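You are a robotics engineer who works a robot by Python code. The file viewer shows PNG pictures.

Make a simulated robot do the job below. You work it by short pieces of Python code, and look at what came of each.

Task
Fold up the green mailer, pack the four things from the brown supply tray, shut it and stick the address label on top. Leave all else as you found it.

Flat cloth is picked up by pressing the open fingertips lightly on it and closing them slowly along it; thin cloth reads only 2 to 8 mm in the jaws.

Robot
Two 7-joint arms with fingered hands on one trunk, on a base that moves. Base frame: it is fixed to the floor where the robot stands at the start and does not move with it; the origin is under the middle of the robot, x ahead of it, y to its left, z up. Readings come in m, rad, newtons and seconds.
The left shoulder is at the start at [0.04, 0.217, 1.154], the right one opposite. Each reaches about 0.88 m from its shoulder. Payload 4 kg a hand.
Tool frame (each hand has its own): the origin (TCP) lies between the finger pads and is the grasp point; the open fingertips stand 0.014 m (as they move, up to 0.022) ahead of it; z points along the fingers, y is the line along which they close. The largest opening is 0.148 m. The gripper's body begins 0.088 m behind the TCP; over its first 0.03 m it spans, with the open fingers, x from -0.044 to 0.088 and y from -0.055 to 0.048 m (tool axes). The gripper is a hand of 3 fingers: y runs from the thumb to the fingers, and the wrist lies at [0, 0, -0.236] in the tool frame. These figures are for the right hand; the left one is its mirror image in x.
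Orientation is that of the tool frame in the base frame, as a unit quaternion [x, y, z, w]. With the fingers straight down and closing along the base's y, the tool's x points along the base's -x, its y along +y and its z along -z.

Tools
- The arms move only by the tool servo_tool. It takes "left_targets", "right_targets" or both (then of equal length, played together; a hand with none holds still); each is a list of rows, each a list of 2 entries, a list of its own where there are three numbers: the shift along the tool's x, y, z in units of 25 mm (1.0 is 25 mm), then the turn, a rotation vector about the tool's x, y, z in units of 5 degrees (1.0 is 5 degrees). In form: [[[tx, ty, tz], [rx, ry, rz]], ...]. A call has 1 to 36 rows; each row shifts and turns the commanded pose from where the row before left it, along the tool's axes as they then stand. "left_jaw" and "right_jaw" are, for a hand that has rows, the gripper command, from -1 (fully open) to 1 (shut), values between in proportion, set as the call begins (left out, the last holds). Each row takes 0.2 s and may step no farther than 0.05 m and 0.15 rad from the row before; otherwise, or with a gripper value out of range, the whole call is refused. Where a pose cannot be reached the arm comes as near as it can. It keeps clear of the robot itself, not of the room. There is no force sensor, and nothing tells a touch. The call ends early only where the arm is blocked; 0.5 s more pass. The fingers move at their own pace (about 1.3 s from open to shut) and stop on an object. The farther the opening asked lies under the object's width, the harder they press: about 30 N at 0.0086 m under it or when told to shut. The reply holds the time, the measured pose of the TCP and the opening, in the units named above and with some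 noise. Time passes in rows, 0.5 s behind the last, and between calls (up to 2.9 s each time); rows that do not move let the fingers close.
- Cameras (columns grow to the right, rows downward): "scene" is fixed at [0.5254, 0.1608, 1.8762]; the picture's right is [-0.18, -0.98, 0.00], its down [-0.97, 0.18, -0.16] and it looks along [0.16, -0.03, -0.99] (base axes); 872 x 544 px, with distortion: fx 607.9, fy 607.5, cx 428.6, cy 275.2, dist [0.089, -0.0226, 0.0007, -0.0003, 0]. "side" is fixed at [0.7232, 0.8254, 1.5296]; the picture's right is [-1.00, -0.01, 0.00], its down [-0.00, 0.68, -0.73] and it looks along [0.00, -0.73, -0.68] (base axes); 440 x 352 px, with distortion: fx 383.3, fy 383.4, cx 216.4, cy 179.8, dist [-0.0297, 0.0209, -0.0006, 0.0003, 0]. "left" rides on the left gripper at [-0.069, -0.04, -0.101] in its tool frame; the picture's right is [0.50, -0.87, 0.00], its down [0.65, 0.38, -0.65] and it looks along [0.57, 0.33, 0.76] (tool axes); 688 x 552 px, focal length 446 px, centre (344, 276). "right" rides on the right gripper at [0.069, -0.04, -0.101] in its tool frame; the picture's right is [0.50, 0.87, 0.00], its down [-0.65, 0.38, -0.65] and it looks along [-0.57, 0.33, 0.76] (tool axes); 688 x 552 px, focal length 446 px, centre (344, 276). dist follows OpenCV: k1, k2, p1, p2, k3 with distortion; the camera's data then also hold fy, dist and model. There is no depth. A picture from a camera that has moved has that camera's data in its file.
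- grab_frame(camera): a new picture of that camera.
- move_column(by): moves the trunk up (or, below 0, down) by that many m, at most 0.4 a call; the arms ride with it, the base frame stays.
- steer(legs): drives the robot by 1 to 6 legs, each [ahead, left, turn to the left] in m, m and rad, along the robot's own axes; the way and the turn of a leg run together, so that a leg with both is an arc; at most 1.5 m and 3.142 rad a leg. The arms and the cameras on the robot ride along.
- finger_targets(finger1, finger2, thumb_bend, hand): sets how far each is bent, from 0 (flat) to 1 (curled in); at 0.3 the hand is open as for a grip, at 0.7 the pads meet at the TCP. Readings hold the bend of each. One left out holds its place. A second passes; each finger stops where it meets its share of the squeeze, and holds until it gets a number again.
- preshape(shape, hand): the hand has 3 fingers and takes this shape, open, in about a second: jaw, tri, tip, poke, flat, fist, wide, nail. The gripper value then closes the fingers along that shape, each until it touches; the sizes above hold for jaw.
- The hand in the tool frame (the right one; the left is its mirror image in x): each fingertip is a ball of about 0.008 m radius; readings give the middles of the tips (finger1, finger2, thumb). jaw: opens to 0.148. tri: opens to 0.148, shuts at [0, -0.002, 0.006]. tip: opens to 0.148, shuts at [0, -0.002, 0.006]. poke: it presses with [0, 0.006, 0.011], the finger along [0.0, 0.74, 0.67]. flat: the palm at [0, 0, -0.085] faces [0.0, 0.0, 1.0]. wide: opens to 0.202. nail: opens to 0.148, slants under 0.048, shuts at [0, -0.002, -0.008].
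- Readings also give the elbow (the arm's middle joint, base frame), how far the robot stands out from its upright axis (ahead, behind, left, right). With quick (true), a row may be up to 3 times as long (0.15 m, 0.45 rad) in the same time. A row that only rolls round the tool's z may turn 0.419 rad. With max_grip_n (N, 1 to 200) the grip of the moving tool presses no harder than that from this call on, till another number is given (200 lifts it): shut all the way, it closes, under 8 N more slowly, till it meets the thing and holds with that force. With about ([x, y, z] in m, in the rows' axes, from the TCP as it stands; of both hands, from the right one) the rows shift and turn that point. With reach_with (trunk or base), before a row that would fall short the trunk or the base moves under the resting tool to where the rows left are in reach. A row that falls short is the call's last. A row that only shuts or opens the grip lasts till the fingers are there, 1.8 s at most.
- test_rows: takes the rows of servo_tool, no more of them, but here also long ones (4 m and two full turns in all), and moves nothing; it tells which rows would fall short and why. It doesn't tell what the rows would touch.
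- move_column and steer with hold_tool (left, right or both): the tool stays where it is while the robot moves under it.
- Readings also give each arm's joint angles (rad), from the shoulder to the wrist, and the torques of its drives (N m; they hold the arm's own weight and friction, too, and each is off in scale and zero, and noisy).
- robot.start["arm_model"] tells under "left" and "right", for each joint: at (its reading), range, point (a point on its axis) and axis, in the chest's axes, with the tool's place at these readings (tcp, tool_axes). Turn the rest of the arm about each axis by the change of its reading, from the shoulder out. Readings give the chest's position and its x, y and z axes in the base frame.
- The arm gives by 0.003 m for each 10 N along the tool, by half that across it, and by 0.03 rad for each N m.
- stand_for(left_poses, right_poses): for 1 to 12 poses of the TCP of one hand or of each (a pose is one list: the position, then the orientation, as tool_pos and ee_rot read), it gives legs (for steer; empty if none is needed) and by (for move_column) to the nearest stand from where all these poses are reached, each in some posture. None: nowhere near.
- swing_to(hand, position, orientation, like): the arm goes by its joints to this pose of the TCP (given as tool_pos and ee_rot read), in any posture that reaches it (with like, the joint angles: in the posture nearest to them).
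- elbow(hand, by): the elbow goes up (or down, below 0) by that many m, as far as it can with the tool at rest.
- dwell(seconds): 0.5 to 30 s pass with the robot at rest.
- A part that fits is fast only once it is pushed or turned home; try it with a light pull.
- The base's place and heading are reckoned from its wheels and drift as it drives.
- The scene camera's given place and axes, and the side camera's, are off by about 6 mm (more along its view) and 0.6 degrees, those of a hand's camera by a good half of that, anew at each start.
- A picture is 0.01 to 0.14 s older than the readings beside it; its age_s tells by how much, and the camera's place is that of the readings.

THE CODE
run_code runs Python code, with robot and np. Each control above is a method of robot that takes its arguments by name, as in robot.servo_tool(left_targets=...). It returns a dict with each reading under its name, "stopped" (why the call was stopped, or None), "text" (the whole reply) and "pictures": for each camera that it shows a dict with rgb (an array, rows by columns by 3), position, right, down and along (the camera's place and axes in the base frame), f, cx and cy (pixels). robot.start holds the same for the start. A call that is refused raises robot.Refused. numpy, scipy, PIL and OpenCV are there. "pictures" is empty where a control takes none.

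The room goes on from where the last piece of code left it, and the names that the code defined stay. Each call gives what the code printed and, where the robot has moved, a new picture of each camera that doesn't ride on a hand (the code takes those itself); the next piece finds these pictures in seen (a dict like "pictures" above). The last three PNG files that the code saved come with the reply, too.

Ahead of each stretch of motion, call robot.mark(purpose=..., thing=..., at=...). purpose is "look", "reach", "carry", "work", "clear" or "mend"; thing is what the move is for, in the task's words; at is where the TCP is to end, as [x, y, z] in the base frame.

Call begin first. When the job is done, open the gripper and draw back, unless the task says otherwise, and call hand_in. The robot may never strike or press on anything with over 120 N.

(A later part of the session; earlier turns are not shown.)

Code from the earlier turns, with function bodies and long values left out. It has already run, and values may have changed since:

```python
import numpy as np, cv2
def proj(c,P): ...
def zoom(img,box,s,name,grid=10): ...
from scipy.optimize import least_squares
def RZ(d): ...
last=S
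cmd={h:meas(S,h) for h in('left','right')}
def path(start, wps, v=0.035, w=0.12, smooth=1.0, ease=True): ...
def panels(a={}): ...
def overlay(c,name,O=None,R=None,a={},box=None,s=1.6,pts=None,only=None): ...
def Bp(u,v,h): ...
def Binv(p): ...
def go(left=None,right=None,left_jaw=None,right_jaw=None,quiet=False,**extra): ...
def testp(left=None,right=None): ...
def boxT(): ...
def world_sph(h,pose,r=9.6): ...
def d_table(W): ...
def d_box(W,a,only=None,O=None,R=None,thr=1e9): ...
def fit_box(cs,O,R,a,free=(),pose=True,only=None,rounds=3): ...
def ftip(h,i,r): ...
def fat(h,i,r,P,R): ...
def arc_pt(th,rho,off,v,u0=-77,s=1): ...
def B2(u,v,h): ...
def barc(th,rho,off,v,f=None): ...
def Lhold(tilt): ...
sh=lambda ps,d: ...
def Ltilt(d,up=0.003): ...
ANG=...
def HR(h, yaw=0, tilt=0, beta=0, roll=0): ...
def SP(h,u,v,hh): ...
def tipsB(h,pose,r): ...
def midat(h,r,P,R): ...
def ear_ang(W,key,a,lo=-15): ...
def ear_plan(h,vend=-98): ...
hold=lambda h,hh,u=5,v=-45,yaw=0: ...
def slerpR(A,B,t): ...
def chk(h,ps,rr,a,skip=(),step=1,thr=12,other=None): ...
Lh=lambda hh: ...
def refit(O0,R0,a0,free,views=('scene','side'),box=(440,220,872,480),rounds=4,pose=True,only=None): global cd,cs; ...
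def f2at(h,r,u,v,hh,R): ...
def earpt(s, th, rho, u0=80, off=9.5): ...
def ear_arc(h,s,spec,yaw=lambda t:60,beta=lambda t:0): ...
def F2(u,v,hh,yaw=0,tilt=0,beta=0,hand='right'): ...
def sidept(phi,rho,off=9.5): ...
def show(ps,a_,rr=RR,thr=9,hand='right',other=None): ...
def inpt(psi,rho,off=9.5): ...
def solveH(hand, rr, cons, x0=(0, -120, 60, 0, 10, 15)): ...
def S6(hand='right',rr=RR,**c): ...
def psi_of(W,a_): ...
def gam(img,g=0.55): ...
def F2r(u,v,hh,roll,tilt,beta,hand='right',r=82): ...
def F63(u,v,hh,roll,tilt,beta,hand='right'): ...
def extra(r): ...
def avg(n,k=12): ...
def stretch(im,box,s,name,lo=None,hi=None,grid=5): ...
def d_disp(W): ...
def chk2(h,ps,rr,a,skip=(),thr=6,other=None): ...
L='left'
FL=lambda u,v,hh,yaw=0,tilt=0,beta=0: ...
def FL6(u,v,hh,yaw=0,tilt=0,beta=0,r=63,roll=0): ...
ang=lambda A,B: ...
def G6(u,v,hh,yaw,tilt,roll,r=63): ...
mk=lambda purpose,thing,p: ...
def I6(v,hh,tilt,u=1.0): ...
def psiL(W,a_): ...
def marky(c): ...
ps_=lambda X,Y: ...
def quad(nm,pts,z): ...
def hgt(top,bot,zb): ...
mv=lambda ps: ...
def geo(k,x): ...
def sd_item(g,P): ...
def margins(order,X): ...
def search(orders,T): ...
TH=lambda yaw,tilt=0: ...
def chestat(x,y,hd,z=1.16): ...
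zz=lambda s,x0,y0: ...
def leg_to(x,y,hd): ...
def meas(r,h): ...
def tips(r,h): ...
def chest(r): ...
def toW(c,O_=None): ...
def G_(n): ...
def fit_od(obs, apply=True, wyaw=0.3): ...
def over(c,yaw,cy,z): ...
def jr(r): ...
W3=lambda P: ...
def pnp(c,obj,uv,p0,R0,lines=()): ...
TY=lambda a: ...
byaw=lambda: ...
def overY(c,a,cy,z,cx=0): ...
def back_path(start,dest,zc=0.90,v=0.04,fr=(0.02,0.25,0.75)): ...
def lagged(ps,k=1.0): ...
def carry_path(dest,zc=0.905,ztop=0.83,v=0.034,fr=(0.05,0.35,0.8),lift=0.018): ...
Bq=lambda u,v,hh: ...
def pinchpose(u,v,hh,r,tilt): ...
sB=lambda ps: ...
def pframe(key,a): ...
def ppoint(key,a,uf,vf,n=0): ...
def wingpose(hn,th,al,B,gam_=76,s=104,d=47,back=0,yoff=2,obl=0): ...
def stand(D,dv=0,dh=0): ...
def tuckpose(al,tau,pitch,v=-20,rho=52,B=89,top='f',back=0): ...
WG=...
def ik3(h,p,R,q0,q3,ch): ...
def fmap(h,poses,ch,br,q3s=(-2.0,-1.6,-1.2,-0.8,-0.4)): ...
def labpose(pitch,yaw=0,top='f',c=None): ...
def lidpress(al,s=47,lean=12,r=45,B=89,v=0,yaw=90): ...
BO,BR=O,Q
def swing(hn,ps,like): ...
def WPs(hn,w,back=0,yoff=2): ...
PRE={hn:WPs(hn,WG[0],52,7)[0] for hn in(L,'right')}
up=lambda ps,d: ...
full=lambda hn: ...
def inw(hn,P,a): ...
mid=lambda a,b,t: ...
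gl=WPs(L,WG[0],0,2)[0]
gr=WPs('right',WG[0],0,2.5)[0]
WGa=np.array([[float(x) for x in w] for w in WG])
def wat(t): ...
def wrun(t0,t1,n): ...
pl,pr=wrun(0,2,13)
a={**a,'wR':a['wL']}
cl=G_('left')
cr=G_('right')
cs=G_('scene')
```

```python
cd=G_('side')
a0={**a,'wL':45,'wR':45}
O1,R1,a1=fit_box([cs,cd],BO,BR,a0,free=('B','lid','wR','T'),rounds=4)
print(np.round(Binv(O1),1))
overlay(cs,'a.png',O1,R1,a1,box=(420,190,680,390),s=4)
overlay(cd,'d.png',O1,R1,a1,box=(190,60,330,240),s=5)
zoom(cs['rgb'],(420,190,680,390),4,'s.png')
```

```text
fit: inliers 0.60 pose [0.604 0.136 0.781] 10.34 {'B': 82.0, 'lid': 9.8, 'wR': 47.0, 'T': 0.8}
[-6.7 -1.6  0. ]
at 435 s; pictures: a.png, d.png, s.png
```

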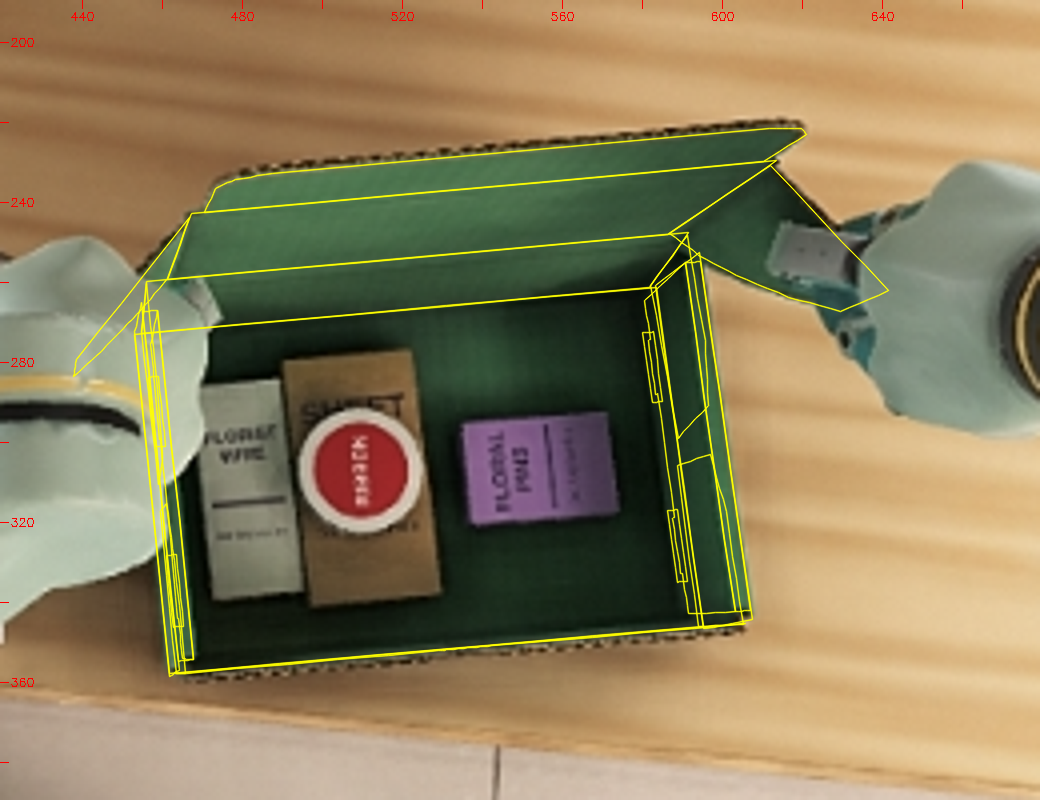

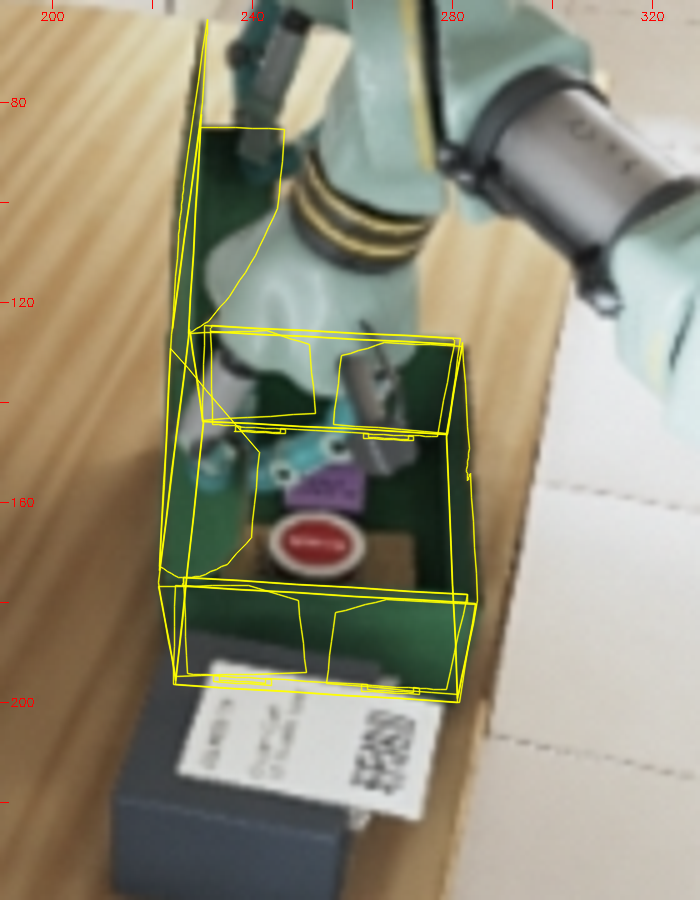

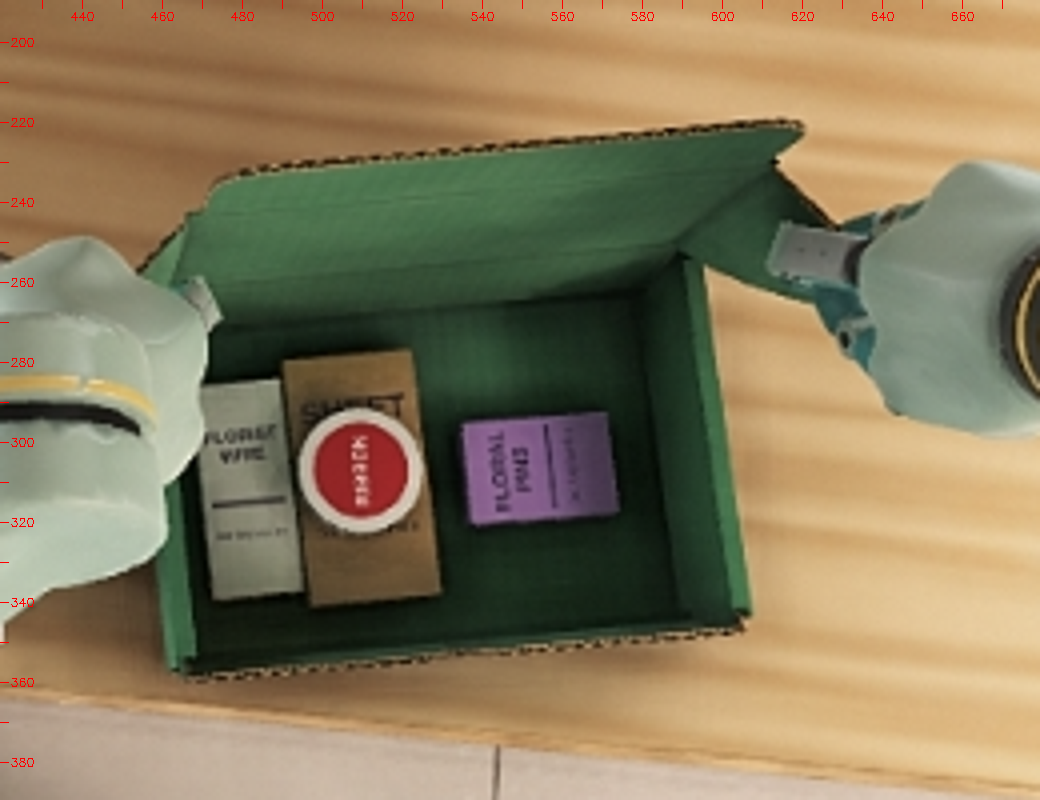

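```python
WG2=np.array([(50,2,85,3,0),(75,3,85,0,1.5),(100,5,85,0,3),(100,15,85,0,5),(100,26,85,0,8),(100,37,85,0,10),(100,48,85,0,12)],float)
def wat2(t): return [np.interp(t,np.arange(len(WG2)),WG2[:,i]) for i in range(5)]
def WP2(hn,t,back=0,yoff=2):
    w=wat2(t);return up(WPs(hn,w[:4],back,yoff)[0],(w[4]+(min(t,1)*1.0 if hn==L else 0),0,0))
def wrun2(t0,t1,n):
    ts=t0+(t1-t0)*(0.5-0.5*np.cos(np.linspace(0,np.pi,n+1)))[1:]*0.5+(t1-t0)*np.linspace(0,1,n+1)[1:]*0.5
    return [WP2(L,t) for t in ts],[WP2('right',t) for t in ts]
pl,pr=wrun2(0,2.5,15)
print(testp(*wrun2(0,6,30)))
mk('work','fold in the two wings of the mailer lid',pl[-1][0])
r=go(pl,pr)
w=wat2(2.5);a=WPs(L,w[:4])[1];a={**a,'wL':95,'wR':95}
for hn in(L,'right'): print(hn,[np.round(Binv(t),1).tolist() for t in tips(last,hn)],last[hn+'_bend'])
cl=G_('left');cr=G_('right');cs=G_('scene');cd=G_('side')
O1,R1,a1=fit_box([cs,cd],O1,R1,{**a,'B':83,'lid':17},free=('B','lid'),rounds=4);print(np.round(Binv(O1),1))
on=('lid','wL','wR','T','floor','F','B','rL','rR')
overlay(cl,'l.png',O1,R1,a1,s=1.3,only=on);overlay(cr,'r.png',O1,R1,a1,s=1.3,only=on)
overlay(cs,'a.png',O1,R1,a1,box=(400,150,700,400),s=3)
```

```text
every row is in reach
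TEXT ["left joints allow a turn about the tool's z of: [3.491, -2.443]", "right joints allow a turn about the tool's z of: [2.618, -3.491]"]
left T [0.6116 0.2367 0.9571] lag mm(T) [-3.1 -0.   2. ] deg [-0.1  0.2  0.1] w 0.0028 q [ 1.79  0.41 -1.84  1.77  1.71 -1.58  0.52]
right T [0.6435 0.0476 0.9592] lag mm(T) [-1.   1.   4.1] deg [-0.2 -0.2 -0.2] w 0.0018 q [ 1.97  0.35 -2.1   1.77  1.71 -1.29  0.45]
left [[13.1, 94.4, 168.7], [23.4, 93.0, 173.8], [17.6, 108.0, 170.3]] [0.71, 0.71, 0.68]
right [[14.9, -89.8, 171.2], [25.0, -91.7, 176.4], [19.1, -105.9, 172.3]] [0.71, 0.71, 0.69]
fit: inliers 0.47 pose [0.6064 0.1371 0.781 ] 9.85 {'B': 83.8, 'lid': 13.4}
[-4.2 -0.8  0. ]
at 438 s; pictures: scene, side, l.png, r.png, a.png
```

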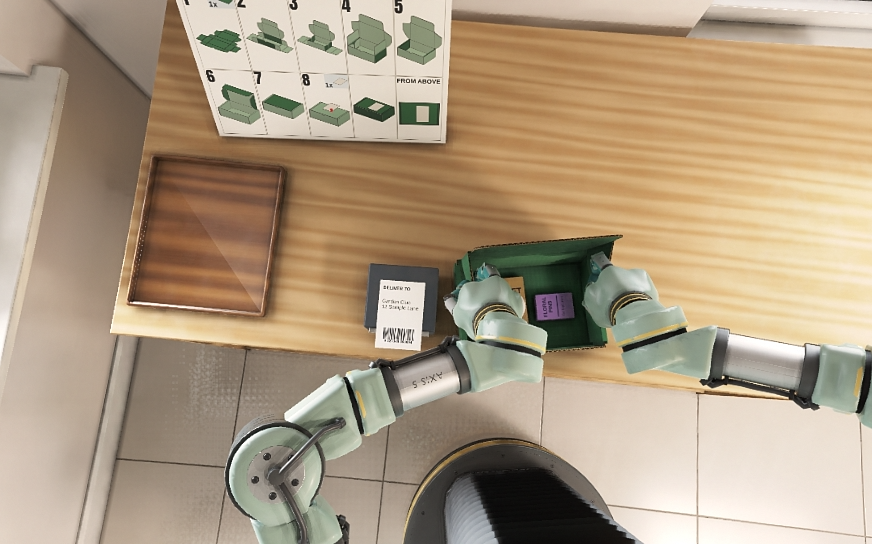

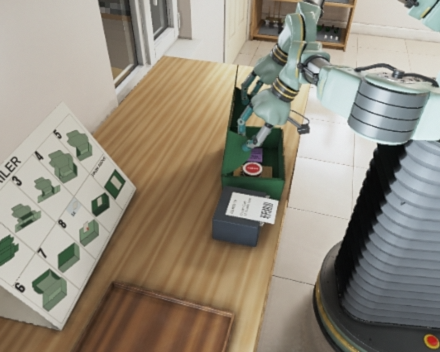

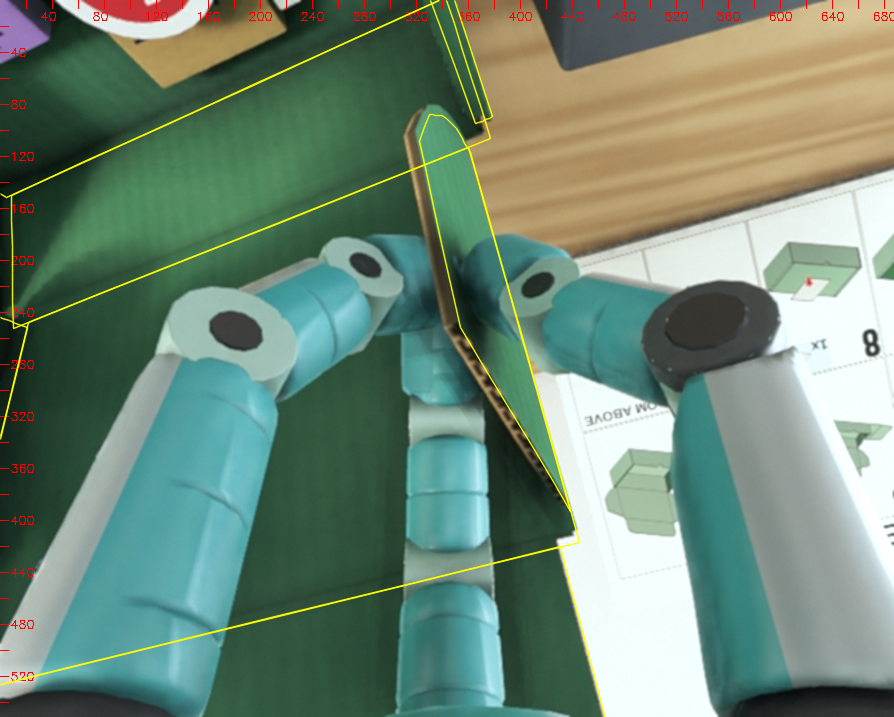

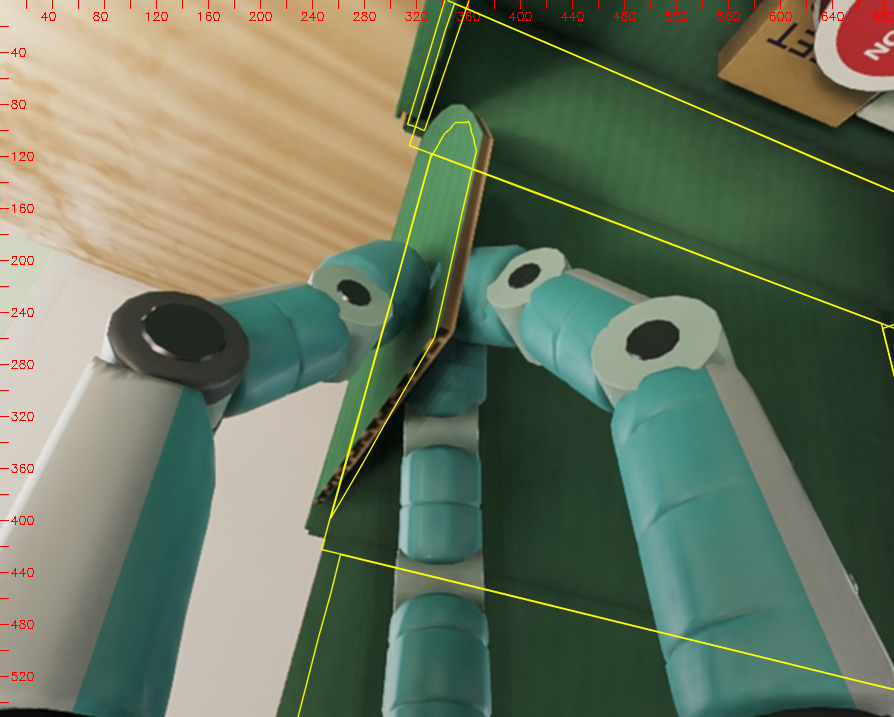

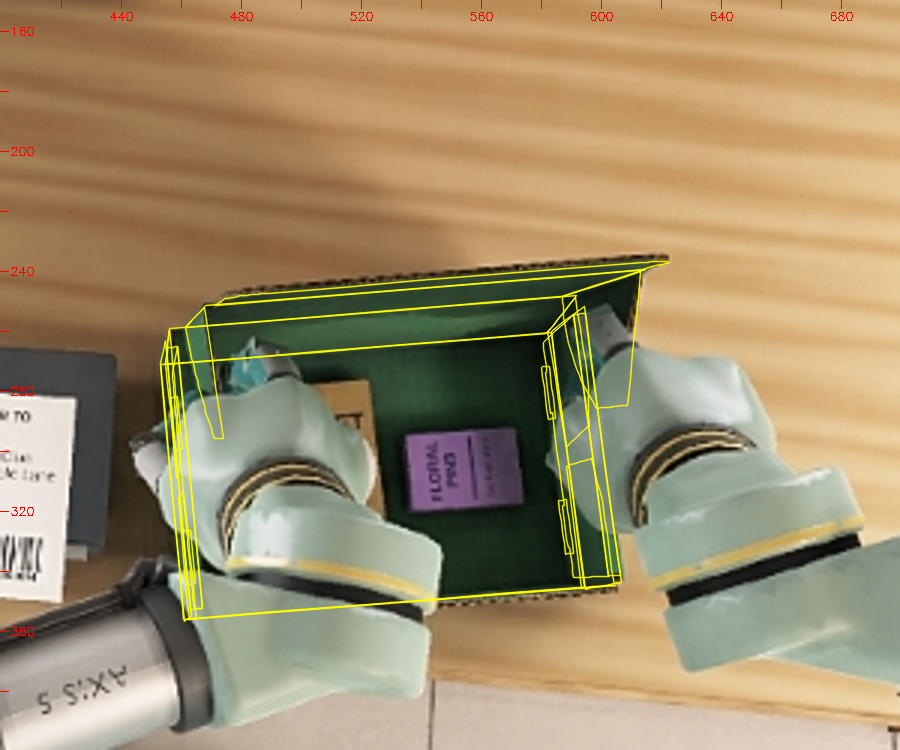

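```python
pl,pr=wrun2(2.5,4.5,9)
mk('work','shut the mailer lid, wings inside the side walls',pl[-1][0])
r=go(pl,pr)
w=wat2(4.5);a=WPs(L,w[:4])[1];a={**a,'wL':97,'wR':97}
for hn in(L,'right'): print(hn,[np.round(Binv(t),1).tolist() for t in tips(last,hn)],last[hn+'_bend'])
cl=G_('left');cr=G_('right');cs=G_('scene');cd=G_('side')
O1,R1,a1=fit_box([cs,cd],O1,R1,{**a,'B':84,'lid':36},free=('B','lid'),rounds=4);print(np.round(Binv(O1),1))
overlay(cl,'l.png',O1,R1,a1,s=1.3,only=on);overlay(cr,'r.png',O1,R1,a1,s=1.3,only=on)
overlay(cd,'a.png',O1,R1,a1,box=(190,60,330,240),s=4.5)
```

```text
TEXT ["left joints allow a turn about the tool's z of: [4.363, -3.142]", "right joints allow a turn about the tool's z of: [3.316, -4.363]"]
left T [0.5855 0.2313 0.926 ] lag mm(T) [-2.2 -1.1  3. ] deg [-0.3  0.2  0.1] w 0.0028 q [ 1.7   0.42 -1.99  2.12  1.19 -1.77  1.08]
right T [0.6179 0.0421 0.9264] lag mm(T) [ 0.4 -0.2  3.4] deg [ 0.3 -0.1  0.1] w 0.0018 q [ 1.86  0.35 -2.21  2.13  1.12 -1.58  1.16]
left [[-10.5, 93.1, 136.7], [-2.8, 91.8, 145.2], [-6.9, 106.8, 139.8]] [0.71, 0.71, 0.68]
right [[-8.5, -91.2, 137.8], [-1.0, -93.0, 146.2], [-4.9, -107.3, 140.1]] [0.71, 0.71, 0.69]
fit: inliers 0.60 pose [0.6172 0.1394 0.781 ] 9.55 {'B': 84.4, 'lid': 35.3}
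[ 6.9 -0.3  0. ]
at 441 s; pictures: scene, side, l.png, r.png, a.png
```

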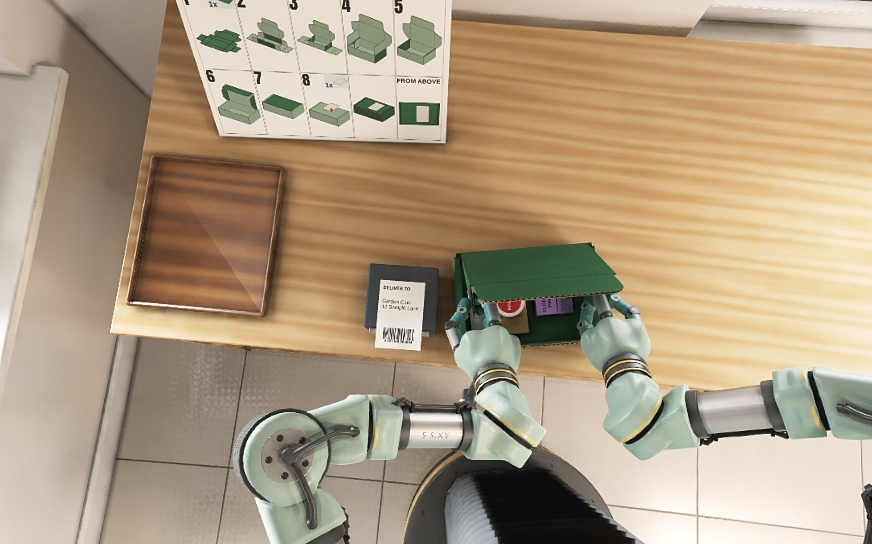

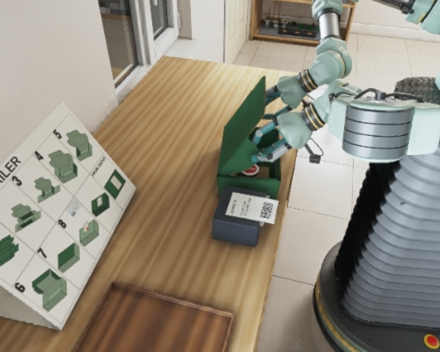

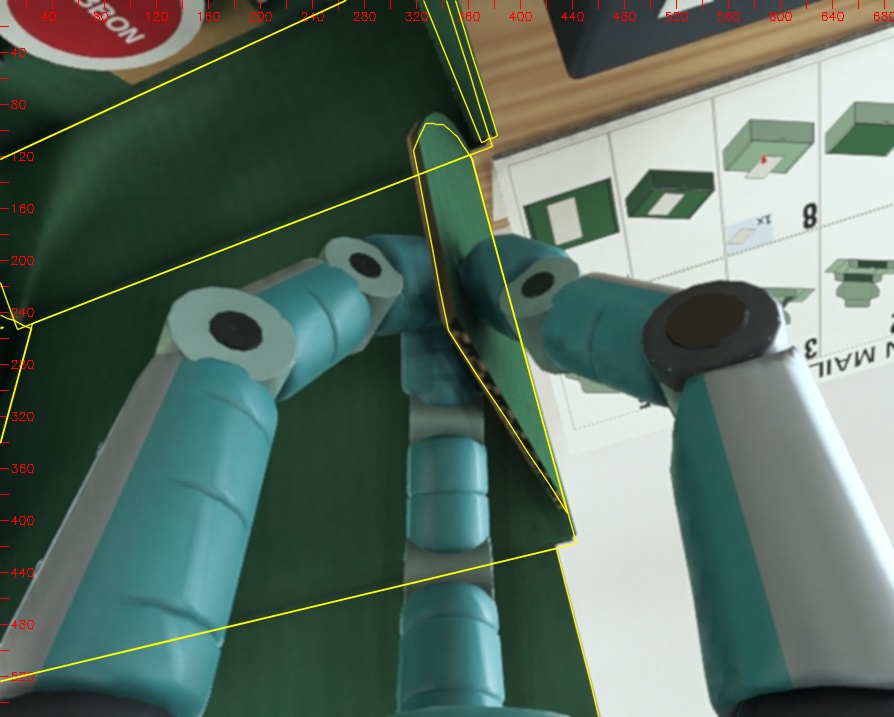

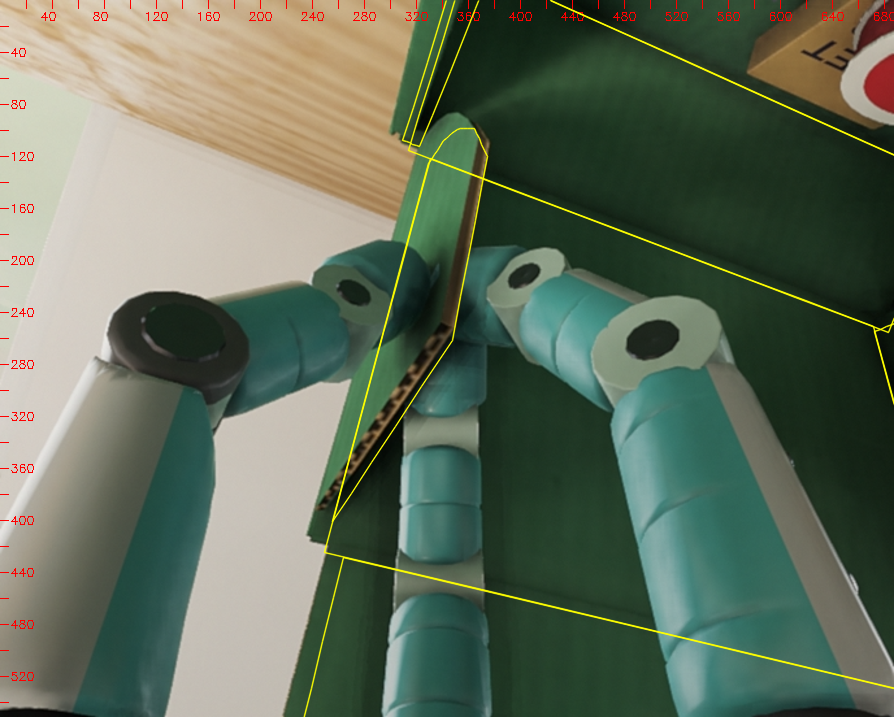

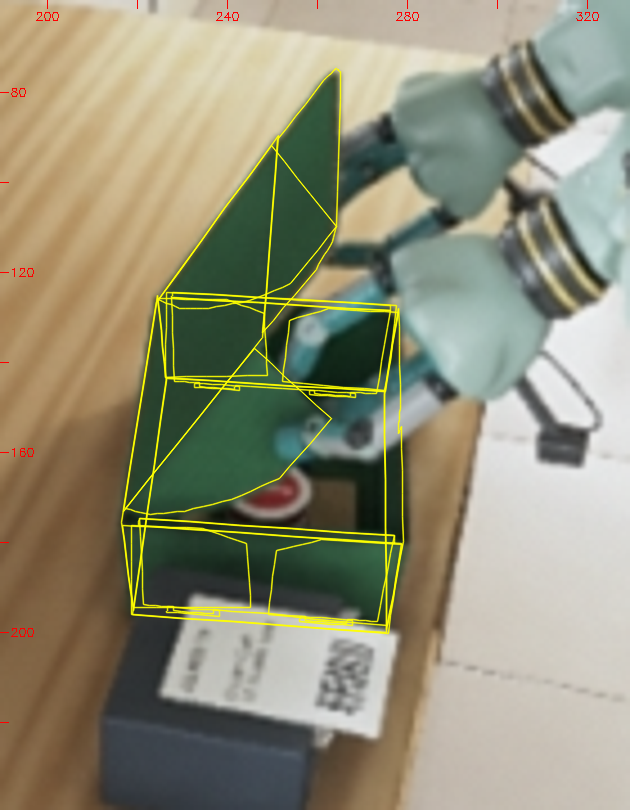

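```python
BO_old,BR_old=BO.copy(),BR.copy()
WG2=np.vstack([WG2[:7],(100,56,85,0,12)])
for t in(5,5.5,6,6.25,6.5,6.75,7):
    w=wat2(t);a={**WPs(L,w[:4])[1],'wL':98,'wR':98};O=Bp(w[4]-2,0,0)
    for hn in(L,'right'):
        for rr in(9.6,20):
            W=world_sph(hn,WP2(hn,t),rr)
            print(t,round(w[1]),hn,rr,{k:v for k,v in d_box(W,a,O=O,R=BR,thr=14).items() if k not in('wL','wR')},d_table(W),d_disp(W) if hn==L else '')
print(testp(*wrun2(4.5,7,12)))
```

```text
5 37 left 9.6 {'lid': (10.0, 'f2m'), 'T': (8.2, 'f2m')} (114.4, 'f1d') 67
5 37 left 20 {'lid': (4.8, 'f2m'), 'T': (2.8, 'f2m')} (107.6, 'f1d') 60
5 37 right 9.6 {'lid': (10.9, 'f2m'), 'T': (9.0, 'f2m')} (114.4, 'f1d') 
5 37 right 20 {'lid': (5.8, 'f2m'), 'T': (3.6, 'f2m')} (107.6, 'f1d') 
5.5 42 left 9.6 {'lid': (10.0, 'f2m'), 'T': (8.3, 'f2m')} (102.6, 'f1d') 58
5.5 42 left 20 {'lid': (4.8, 'f2m'), 'T': (2.9, 'f2m')} (96.4, 'f1d') 52
5.5 42 right 9.6 {'lid': (10.9, 'f2m'), 'T': (9.0, 'f2m')} (92.3, 'cam') 
5.5 42 right 20 {'lid': (5.7, 'f2m'), 'T': (3.6, 'f2m')} (92.3, 'cam') 
6 48 left 9.6 {'F': (13.8, 'f1m'), 'lid': (10.0, 'f2m'), 'T': (8.4, 'f2m')} (82.8, 'cam') 49
6 48 left 20 {'F': (9.8, 'f1m'), 'lid': (4.8, 'f2m'), 'T': (3.0, 'f2m')} (82.8, 'cam') 43
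6 48 right 9.6 {'F': (13.8, 'f1m'), 'lid': (10.9, 'f2m'), 'T': (9.0, 'f2m')} (69.0, 'cam') 
6 48 right 20 {'F': (9.8, 'f1m'), 'lid': (5.7, 'f2m'), 'T': (3.7, 'f2m')} (69.0, 'cam') 
6.25 50 left 9.6 {'F': (8.0, 'f1m'), 'lid': (10.0, 'f2m'), 'T': (8.4, 'f2m')} (75.6, 'cam') 46
6.25 50 left 20 {'F': (4.0, 'f1m'), 'lid': (4.9, 'f2m'), 'T': (3.1, 'f2m')} (75.6, 'cam') 40
6.25 50 right 9.6 {'F': (8.0, 'f1m'), 'lid': (10.9, 'f2m'), 'T': (9.1, 'f2m')} (60.5, 'cam') 
6.25 50 right 20 {'F': (4.1, 'f1m'), 'lid': (5.7, 'f2m'), 'T': (3.7, 'f2m')} (60.5, 'cam') 
6.5 52 left 9.6 {'F': (2.3, 'f1m'), 'lid': (10.0, 'f2m'), 'T': (8.5, 'f2m')} (68.6, 'cam') 42
6.5 52 left 20 {'F': (-1.8, 'f1m'), 'lid': (4.9, 'f2m'), 'T': (3.1, 'f2m'), 'rL': (13.7, 'thd')} (68.6, 'cam') 37
6.5 52 right 9.6 {'F': (2.3, 'f1m'), 'lid': (10.9, 'f2m'), 'T': (9.1, 'f2m')} (52.0, 'cam') 
6.5 52 right 20 {'F': (-1.7, 'f1m'), 'lid': (5.7, 'f2m'), 'T': (3.7, 'f2m'), 'rR': (13.7, 'thd')} (52.0, 'cam') 
6.75 54 left 9.6 {'F': (-3.5, 'f1m'), 'lid': (10.0, 'f2m'), 'T': (8.6, 'f2m'), 'rL': (11.8, 'thd'), 'iL': (12.8, 'thd')} (61.6, 'cam') 39
6.75 54 left 20 {'F': (-7.6, 'f1m'), 'lid': (4.9, 'f2m'), 'T': (3.2, 'f2m'), 'SL': (11.0, 'thd'), 'rL': (9.7, 'thd'), 'iL': (11.2, 'thd')} (61.6, 'cam') 33
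6.75 54 right 9.6 {'F': (-3.4, 'f1m'), 'lid': (10.9, 'f2m'), 'T': (9.1, 'f2m'), 'rR': (11.8, 'thd'), 'iR': (12.8, 'thd')} (43.5, 'cam') 
6.75 54 right 20 {'F': (-7.1, 'f1m'), 'lid': (5.7, 'f2m'), 'T': (3.8, 'f2m'), 'SR': (11.0, 'thd'), 'rR': (9.7, 'thd'), 'iR': (11.2, 'thd')} (43.5, 'cam') 
7 56 left 9.6 {'F': (-9.2, 'f1m'), 'lid': (10.1, 'f2m'), 'T': (8.6, 'f2m'), 'eFL': (13.5, 'thd'), 'SL': (10.2, 'thd'), 'rL': (7.9, 'thd'), 'iL': (8.9, 'thd')} (54.9, 'cam') 37
7 56 left 20 {'F': (-9.2, 'f1m'), 'lid': (5.0, 'f2m'), 'T': (3.3, 'f2m'), 'eFL': (11.1, 'thd'), 'SL': (6.9, 'thd'), 'rL': (5.6, 'thd'), 'iL': (7.3, 'thd')} (54.9, 'cam') 31
7 56 right 9.6 {'F': (-9.2, 'f1m'), 'lid': (10.9, 'f2m'), 'T': (9.2, 'f2m'), 'eFR': (13.5, 'thd'), 'SR': (10.2, 'thd'), 'rR': (7.9, 'thd'), 'iR': (8.9, 'thd')} (34.9, 'cam') 
7 56 right 20 {'F': (-8.2, 'f1m'), 'lid': (5.7, 'f2m'), 'T': (3.8, 'f2m'), 'eFR': (11.0, 'thd'), 'SR': (6.9, 'thd'), 'rR': (5.6, 'thd'), 'iR': (7.3, 'thd')} (34.9, 'cam') 
every row is in reach
at 441 s; pictures: scene, side
```

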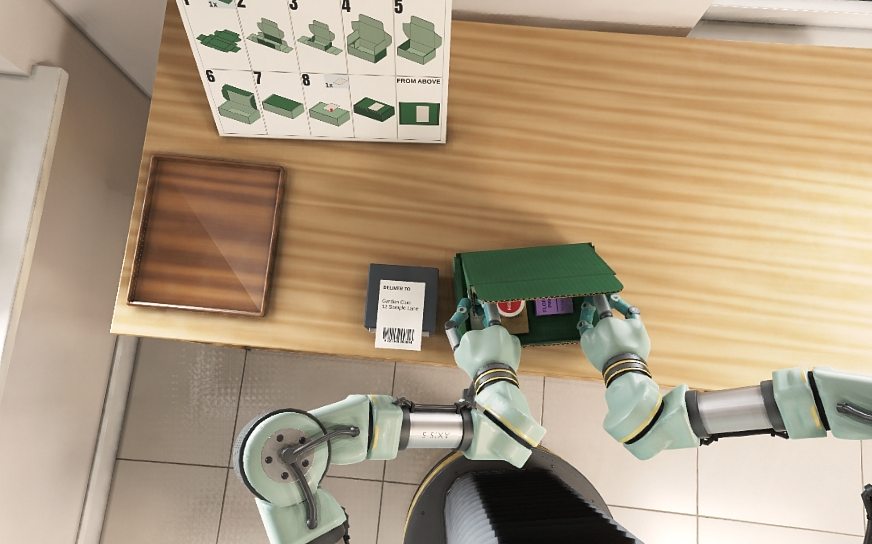

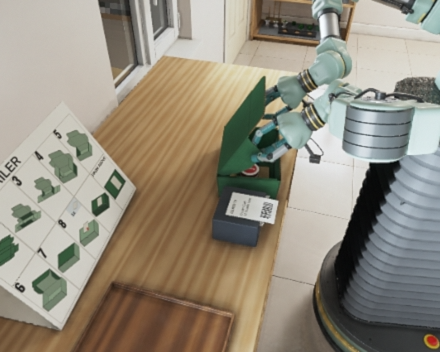

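```python
pl,pr=wrun2(4.5,6.15,8)
mk('work','shut the mailer lid, wings inside the side walls',pl[-1][0])
r=go(pl,pr)
w=wat2(6.15);a=WPs(L,w[:4])[1];a={**a,'wL':97,'wR':97}
for hn in(L,'right'): print(hn,[np.round(Binv(t),1).tolist() for t in tips(last,hn)],last[hn+'_bend'])
cl=G_('left');cr=G_('right');cs=G_('scene');cd=G_('side')
O1,R1,a1=fit_box([cs,cd],Bp(10,0,0),R1,{**a,'B':85,'lid':52},free=('B','lid','T'),rounds=4);print(np.round(Binv(O1),1))
overlay(cl,'l.png',O1,R1,a1,s=1.3,only=on);overlay(cr,'r.png',O1,R1,a1,s=1.3,only=on)
overlay(cd,'a.png',O1,R1,a1,box=(190,60,330,240),s=4.5)
```

```text
TEXT ["left joints allow a turn about the tool's z of: [4.887, -3.316]", "right joints allow a turn about the tool's z of: [3.316, -4.712]"]
left T [0.5723 0.2296 0.8906] lag mm(T) [-2.3 -0.6  1.5] deg [-0.3  0.3 -0. ] w 0.0028 q [ 1.48  0.37 -2.11  2.16  0.87 -2.17  1.44]
right T [0.6039 0.0402 0.8907] lag mm(T) [-0.4  0.   1.6] deg [ 0.  -0.2 -0.3] w 0.0018 q [ 1.53  0.36 -2.19  2.17  0.86 -2.13  1.49]
left [[-21.3, 93.6, 101.5], [-16.5, 92.3, 111.9], [-18.8, 107.3, 105.5]] [0.71, 0.71, 0.68]
right [[-20.2, -90.9, 102.2], [-15.6, -92.7, 112.6], [-17.6, -107.0, 105.7]] [0.71, 0.71, 0.69]
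fit: inliers 0.64 pose [0.6251 0.1401 0.781 ] 10.37 {'B': 86.9, 'lid': 53.0, 'T': -2.6}
[14.8 -0.9  0. ]
at 443 s; pictures: scene, side, l.png, r.png, a.png
```

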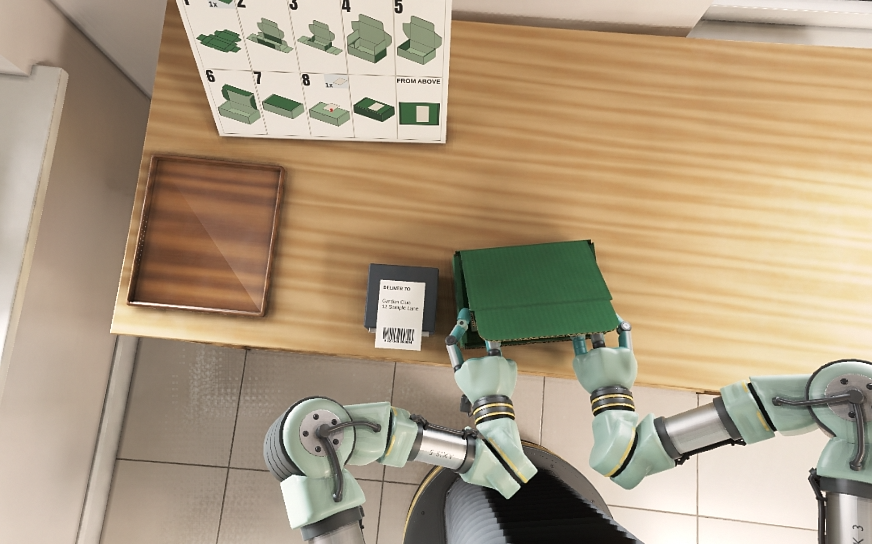

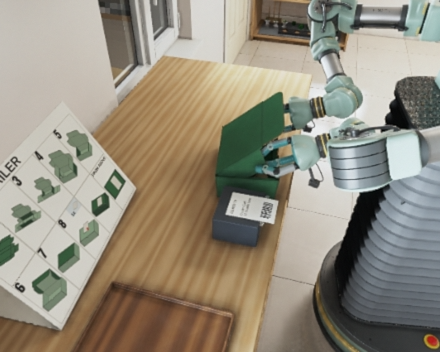

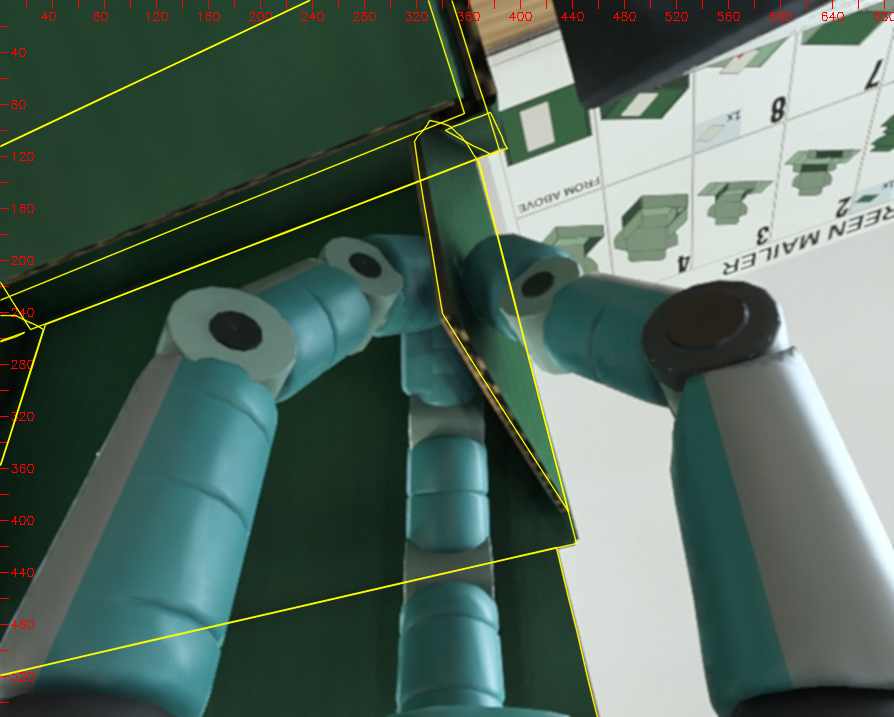

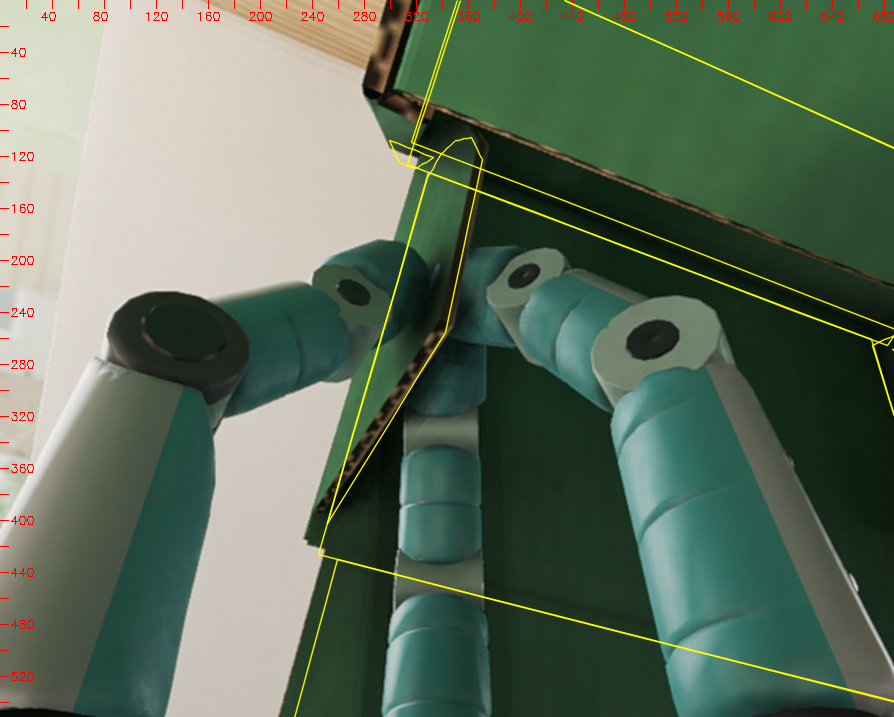

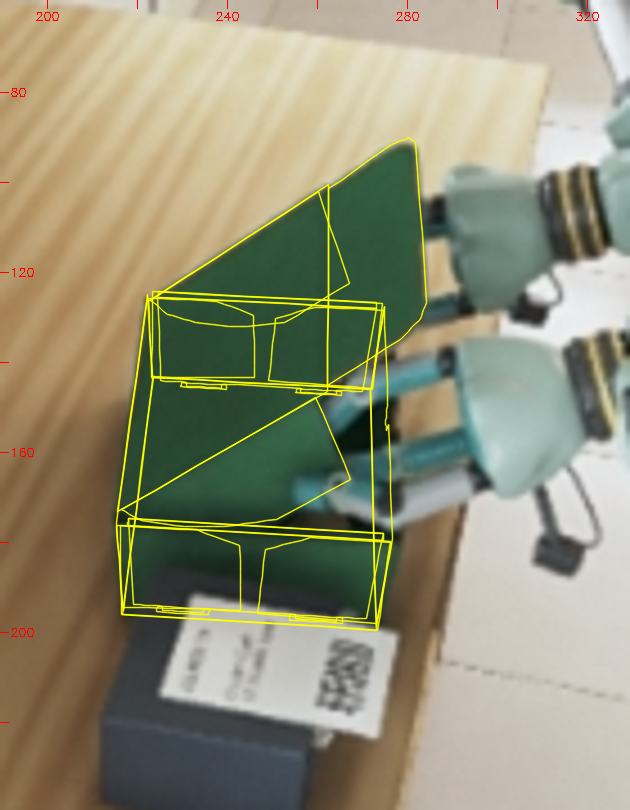

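```python
O2,R2,a2=fit_box([cs,cd],Bp(12,0,0),BR,{**a,'B':86,'lid':53,'T':0},free=('B','lid','T'),rounds=5);print(np.round(Binv(O2),1))
overlay(cs,'a.png',O2,R2,a2,box=(430,220,660,370),s=4.5)
zoom(cs['rgb'],(430,220,660,370),4.5,'s.png')
zoom(gam(cl['rgb'],0.6) if True else cl['rgb'],(200,0,480,260),3.5,'l.png',grid=20)
```

```text
fit: inliers 0.64 pose [0.6251 0.1401 0.781 ] 10.38 {'B': 86.8, 'lid': 53.0, 'T': -2.7}
[14.8 -0.9  0. ]
at 443 s; pictures: a.png, s.png, l.png
```

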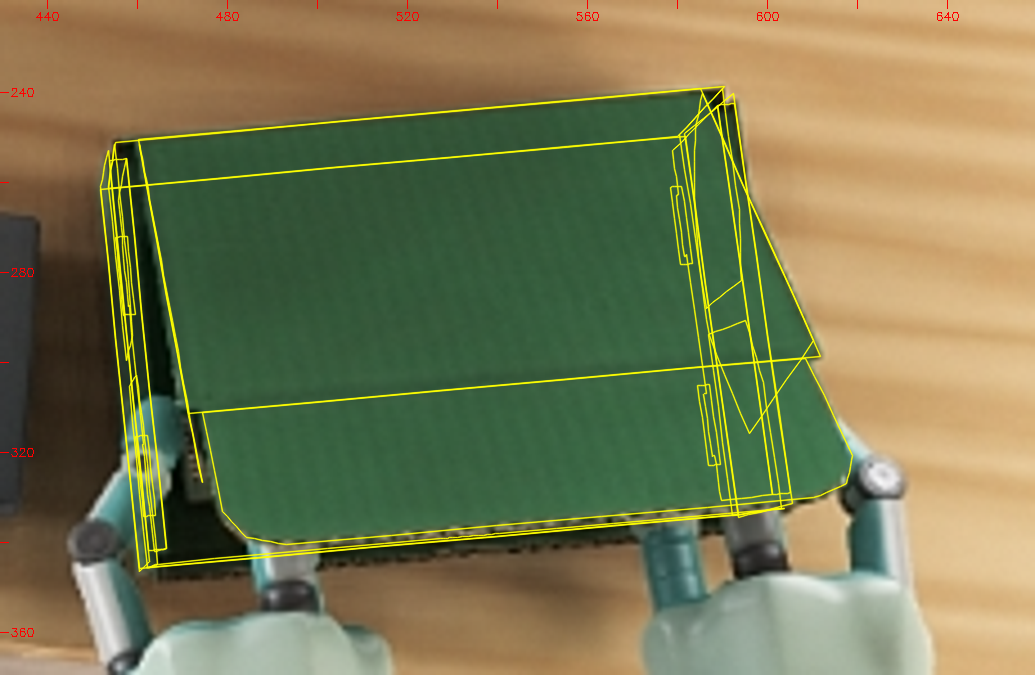

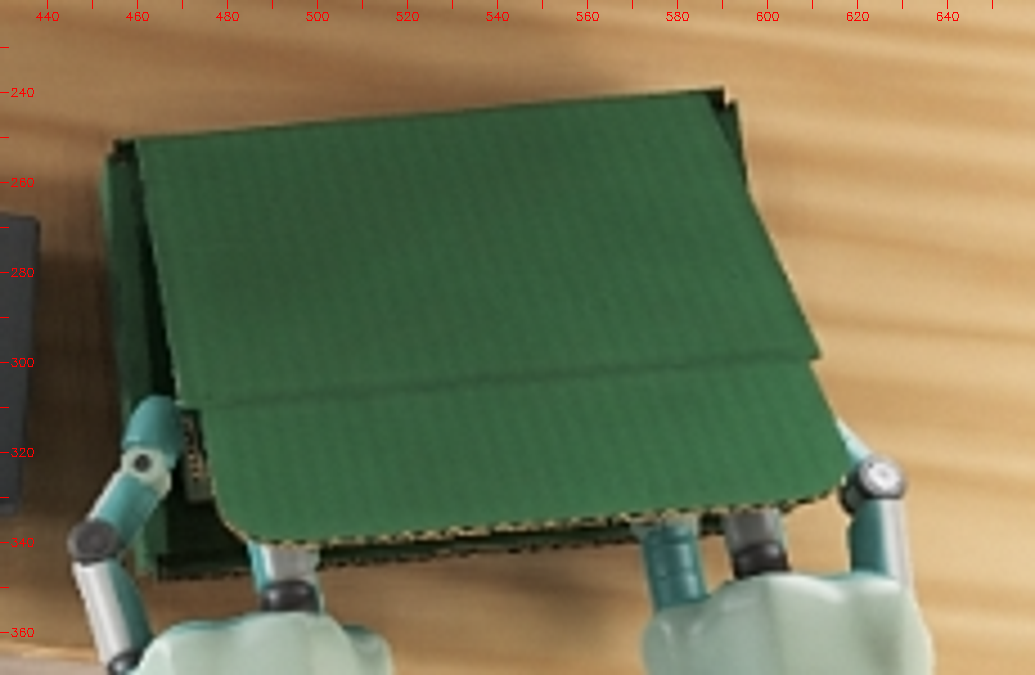

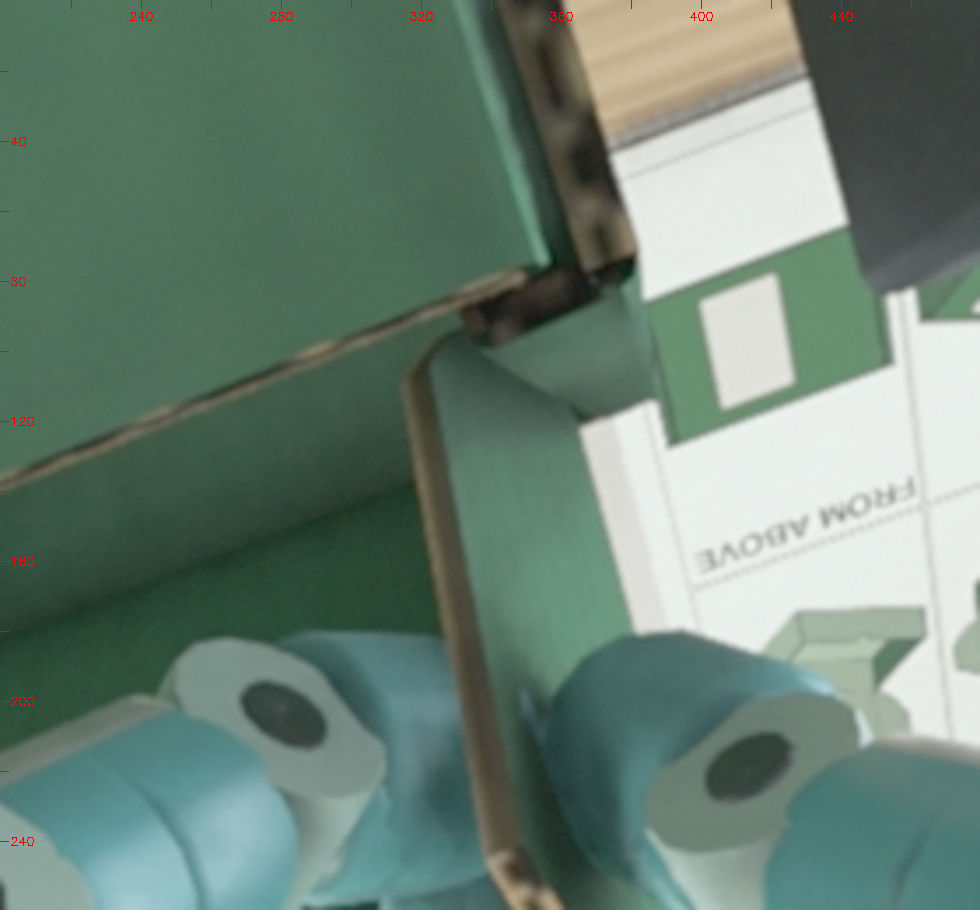

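```python
f45=zz(4.5,430,220)
obs=[('B',150,116,-1.5,f45(115,145)),('B',150,-116,-1.5,f45(722,92)),('F',-150,116,-1.5,f45(157,575)),('lid',301,-109,-3,f45(820,356)),('lid',301,109,-3,f45(182,405)),('SR',78,-194,-3,f45(738,102)),('SL',78,194,-3,f45(106,158)),('SL',-78,194,-3,f45(137,570))]
def modelpt(x,k,uf,vf,n):
    aa={**a2,'B':x[3],'lid':x[4],'T':x[5]};M=panels(aa)[k][0];O=BO_old+BR_old@np.r_[x[:2],0]/1000;R=RZ(x[2])@BR_old
    return O+R@(M@np.array([uf/1000,vf/1000,n/1000,1]))[:3]
def res(x):
    r=[proj(cs,[modelpt(x,*o[:4])])[0]-np.array(o[4]) for o in obs]
    A,B_=proj(cs,[modelpt(x,'F',-150,116,-1.5),modelpt(x,'F',-150,-116,-1.5)]);d=(B_-A)/np.linalg.norm(B_-A);p=np.array(f45(720,531))-A
    A2,B2=proj(cs,[modelpt(x,'T',368,80,-1.5),modelpt(x,'T',368,-80,-1.5)]);d2=(B2-A2)/np.linalg.norm(B2-A2)
    e=[(lambda q:q[0]*d2[1]-q[1]*d2[0])(np.array(f45(*z))-A2) for z in((300,543),(780,502))]
    return np.r_[np.ravel(r),2*(p[0]*d[1]-p[1]*d[0]),e]
so=least_squares(res,[11,0,0,85,54,0]);print(np.round(so.x,1),np.round(so.fun,1))
```

```text
[11.   0.2  0.8 85.9 53.  -1.4] [-0.3 -0.5  0.3 -0.  -0.5  0.3  1.4 -0.3 -0.8  0.6  1.   0.4 -1.4 -0.1  0.2 -0.  -0.3 -0.2  0.2]
at 443 s; pictures: none, as the robot has not moved
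```

```python
BO=BO_old+BR_old@np.array([11,0.2,0])/1000;BR=RZ(0.8)@BR_old
ANG={**ANG,'B':86.,'lid':53.,'T':-1.,'wL':89.,'wR':89.}
def RH(pitch,yaw=0,roll=0):
    t=np.radians(pitch);z=np.array([np.cos(t),0,-np.sin(t)]);y=np.array([np.sin(t),0,np.cos(t)]);return BR@RZ(yaw)@np.c_[np.cross(y,z),y,z]@RZ(roll)
def aT(al,tau,B=86): return {**ANG,'B':B,'lid':al+90-B,'T':tau}
def tpin(al,tau,pitch,yaw,v=-30,rho=50,back=0,yoff=2,roll=0):
    a=aT(al,tau);P=ppoint('T',a,301+rho,v,-1.5);R=RH(pitch,yaw,roll)
    return (P-R[:,2]*(6+back)/1000+R[:,1]*yoff/1000,R)
P0=cmd['right'];back=lambda ps,d:(ps[0]-ps[1][:,2]*d/1000,ps[1])
for yaw in(0,10,20):
  for v in(-20,-40):
    pre=tpin(49,0,30,yaw,v,back=40)
    w1=back(P0,48);w2=(Bp(-125,-135,170),slerpR(P0[1],pre[1],0.45));w3=up(pre,(-8,-35,0))
    ps=path(P0,[w1,w2,w3,pre,tpin(49,0,30,yaw,v),tpin(49,40,12,yaw,v),tpin(49,85,-8,yaw,v)],v=0.03)
    print(yaw,v,testp(None,ps))
```

```text
0 -20 right hand would fall short: row 7, 8, 15, 16 (row 7: joint 4 at its end (1 is at the shoulder); short by 0.014 m and 0.105 rad; another posture of the arm reaches the last pose; with reach_with the robot looks for a place from which the rows are in reach)
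0 -40 right hand would fall short: row 7, 8, 16 (row 7: joint 4 at its end (1 is at the shoulder); short by 0.014 m and 0.105 rad; another posture of the arm reaches the last pose; with reach_with the robot looks for a place from which the rows are in reach)
10 -20 right hand would fall short: row 6, 7, 15, 16 (row 6: joint 4 at its end (1 is at the shoulder); short by 0.009 m and 0.052 rad; another posture of the arm reaches the last pose; with reach_with the robot looks for a place from which the rows are in reach)
10 -40 right hand would fall short: row 6, 7, 8 (row 6: joint 4 at its end (1 is at the shoulder); short by 0.009 m and 0.052 rad; another posture of the arm reaches the last pose; with reach_with the robot looks for a place from which the rows are in reach)
20 -20 right hand would fall short: row 6, 7 (row 6: joint 4 at its end (1 is at the shoulder); short by 0.012 m and 0.087 rad; another posture of the arm reaches the last pose; with reach_with the robot looks for a place from which the rows are in reach)
20 -40 right hand would fall short: row 6, 7, 8 (row 6: joint 4 at its end (1 is at the shoulder); short by 0.012 m and 0.087 rad; another posture of the arm reaches the last pose; with reach_with the robot looks for a place from which the rows are in reach)
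at 443 s; pictures: scene, side
```

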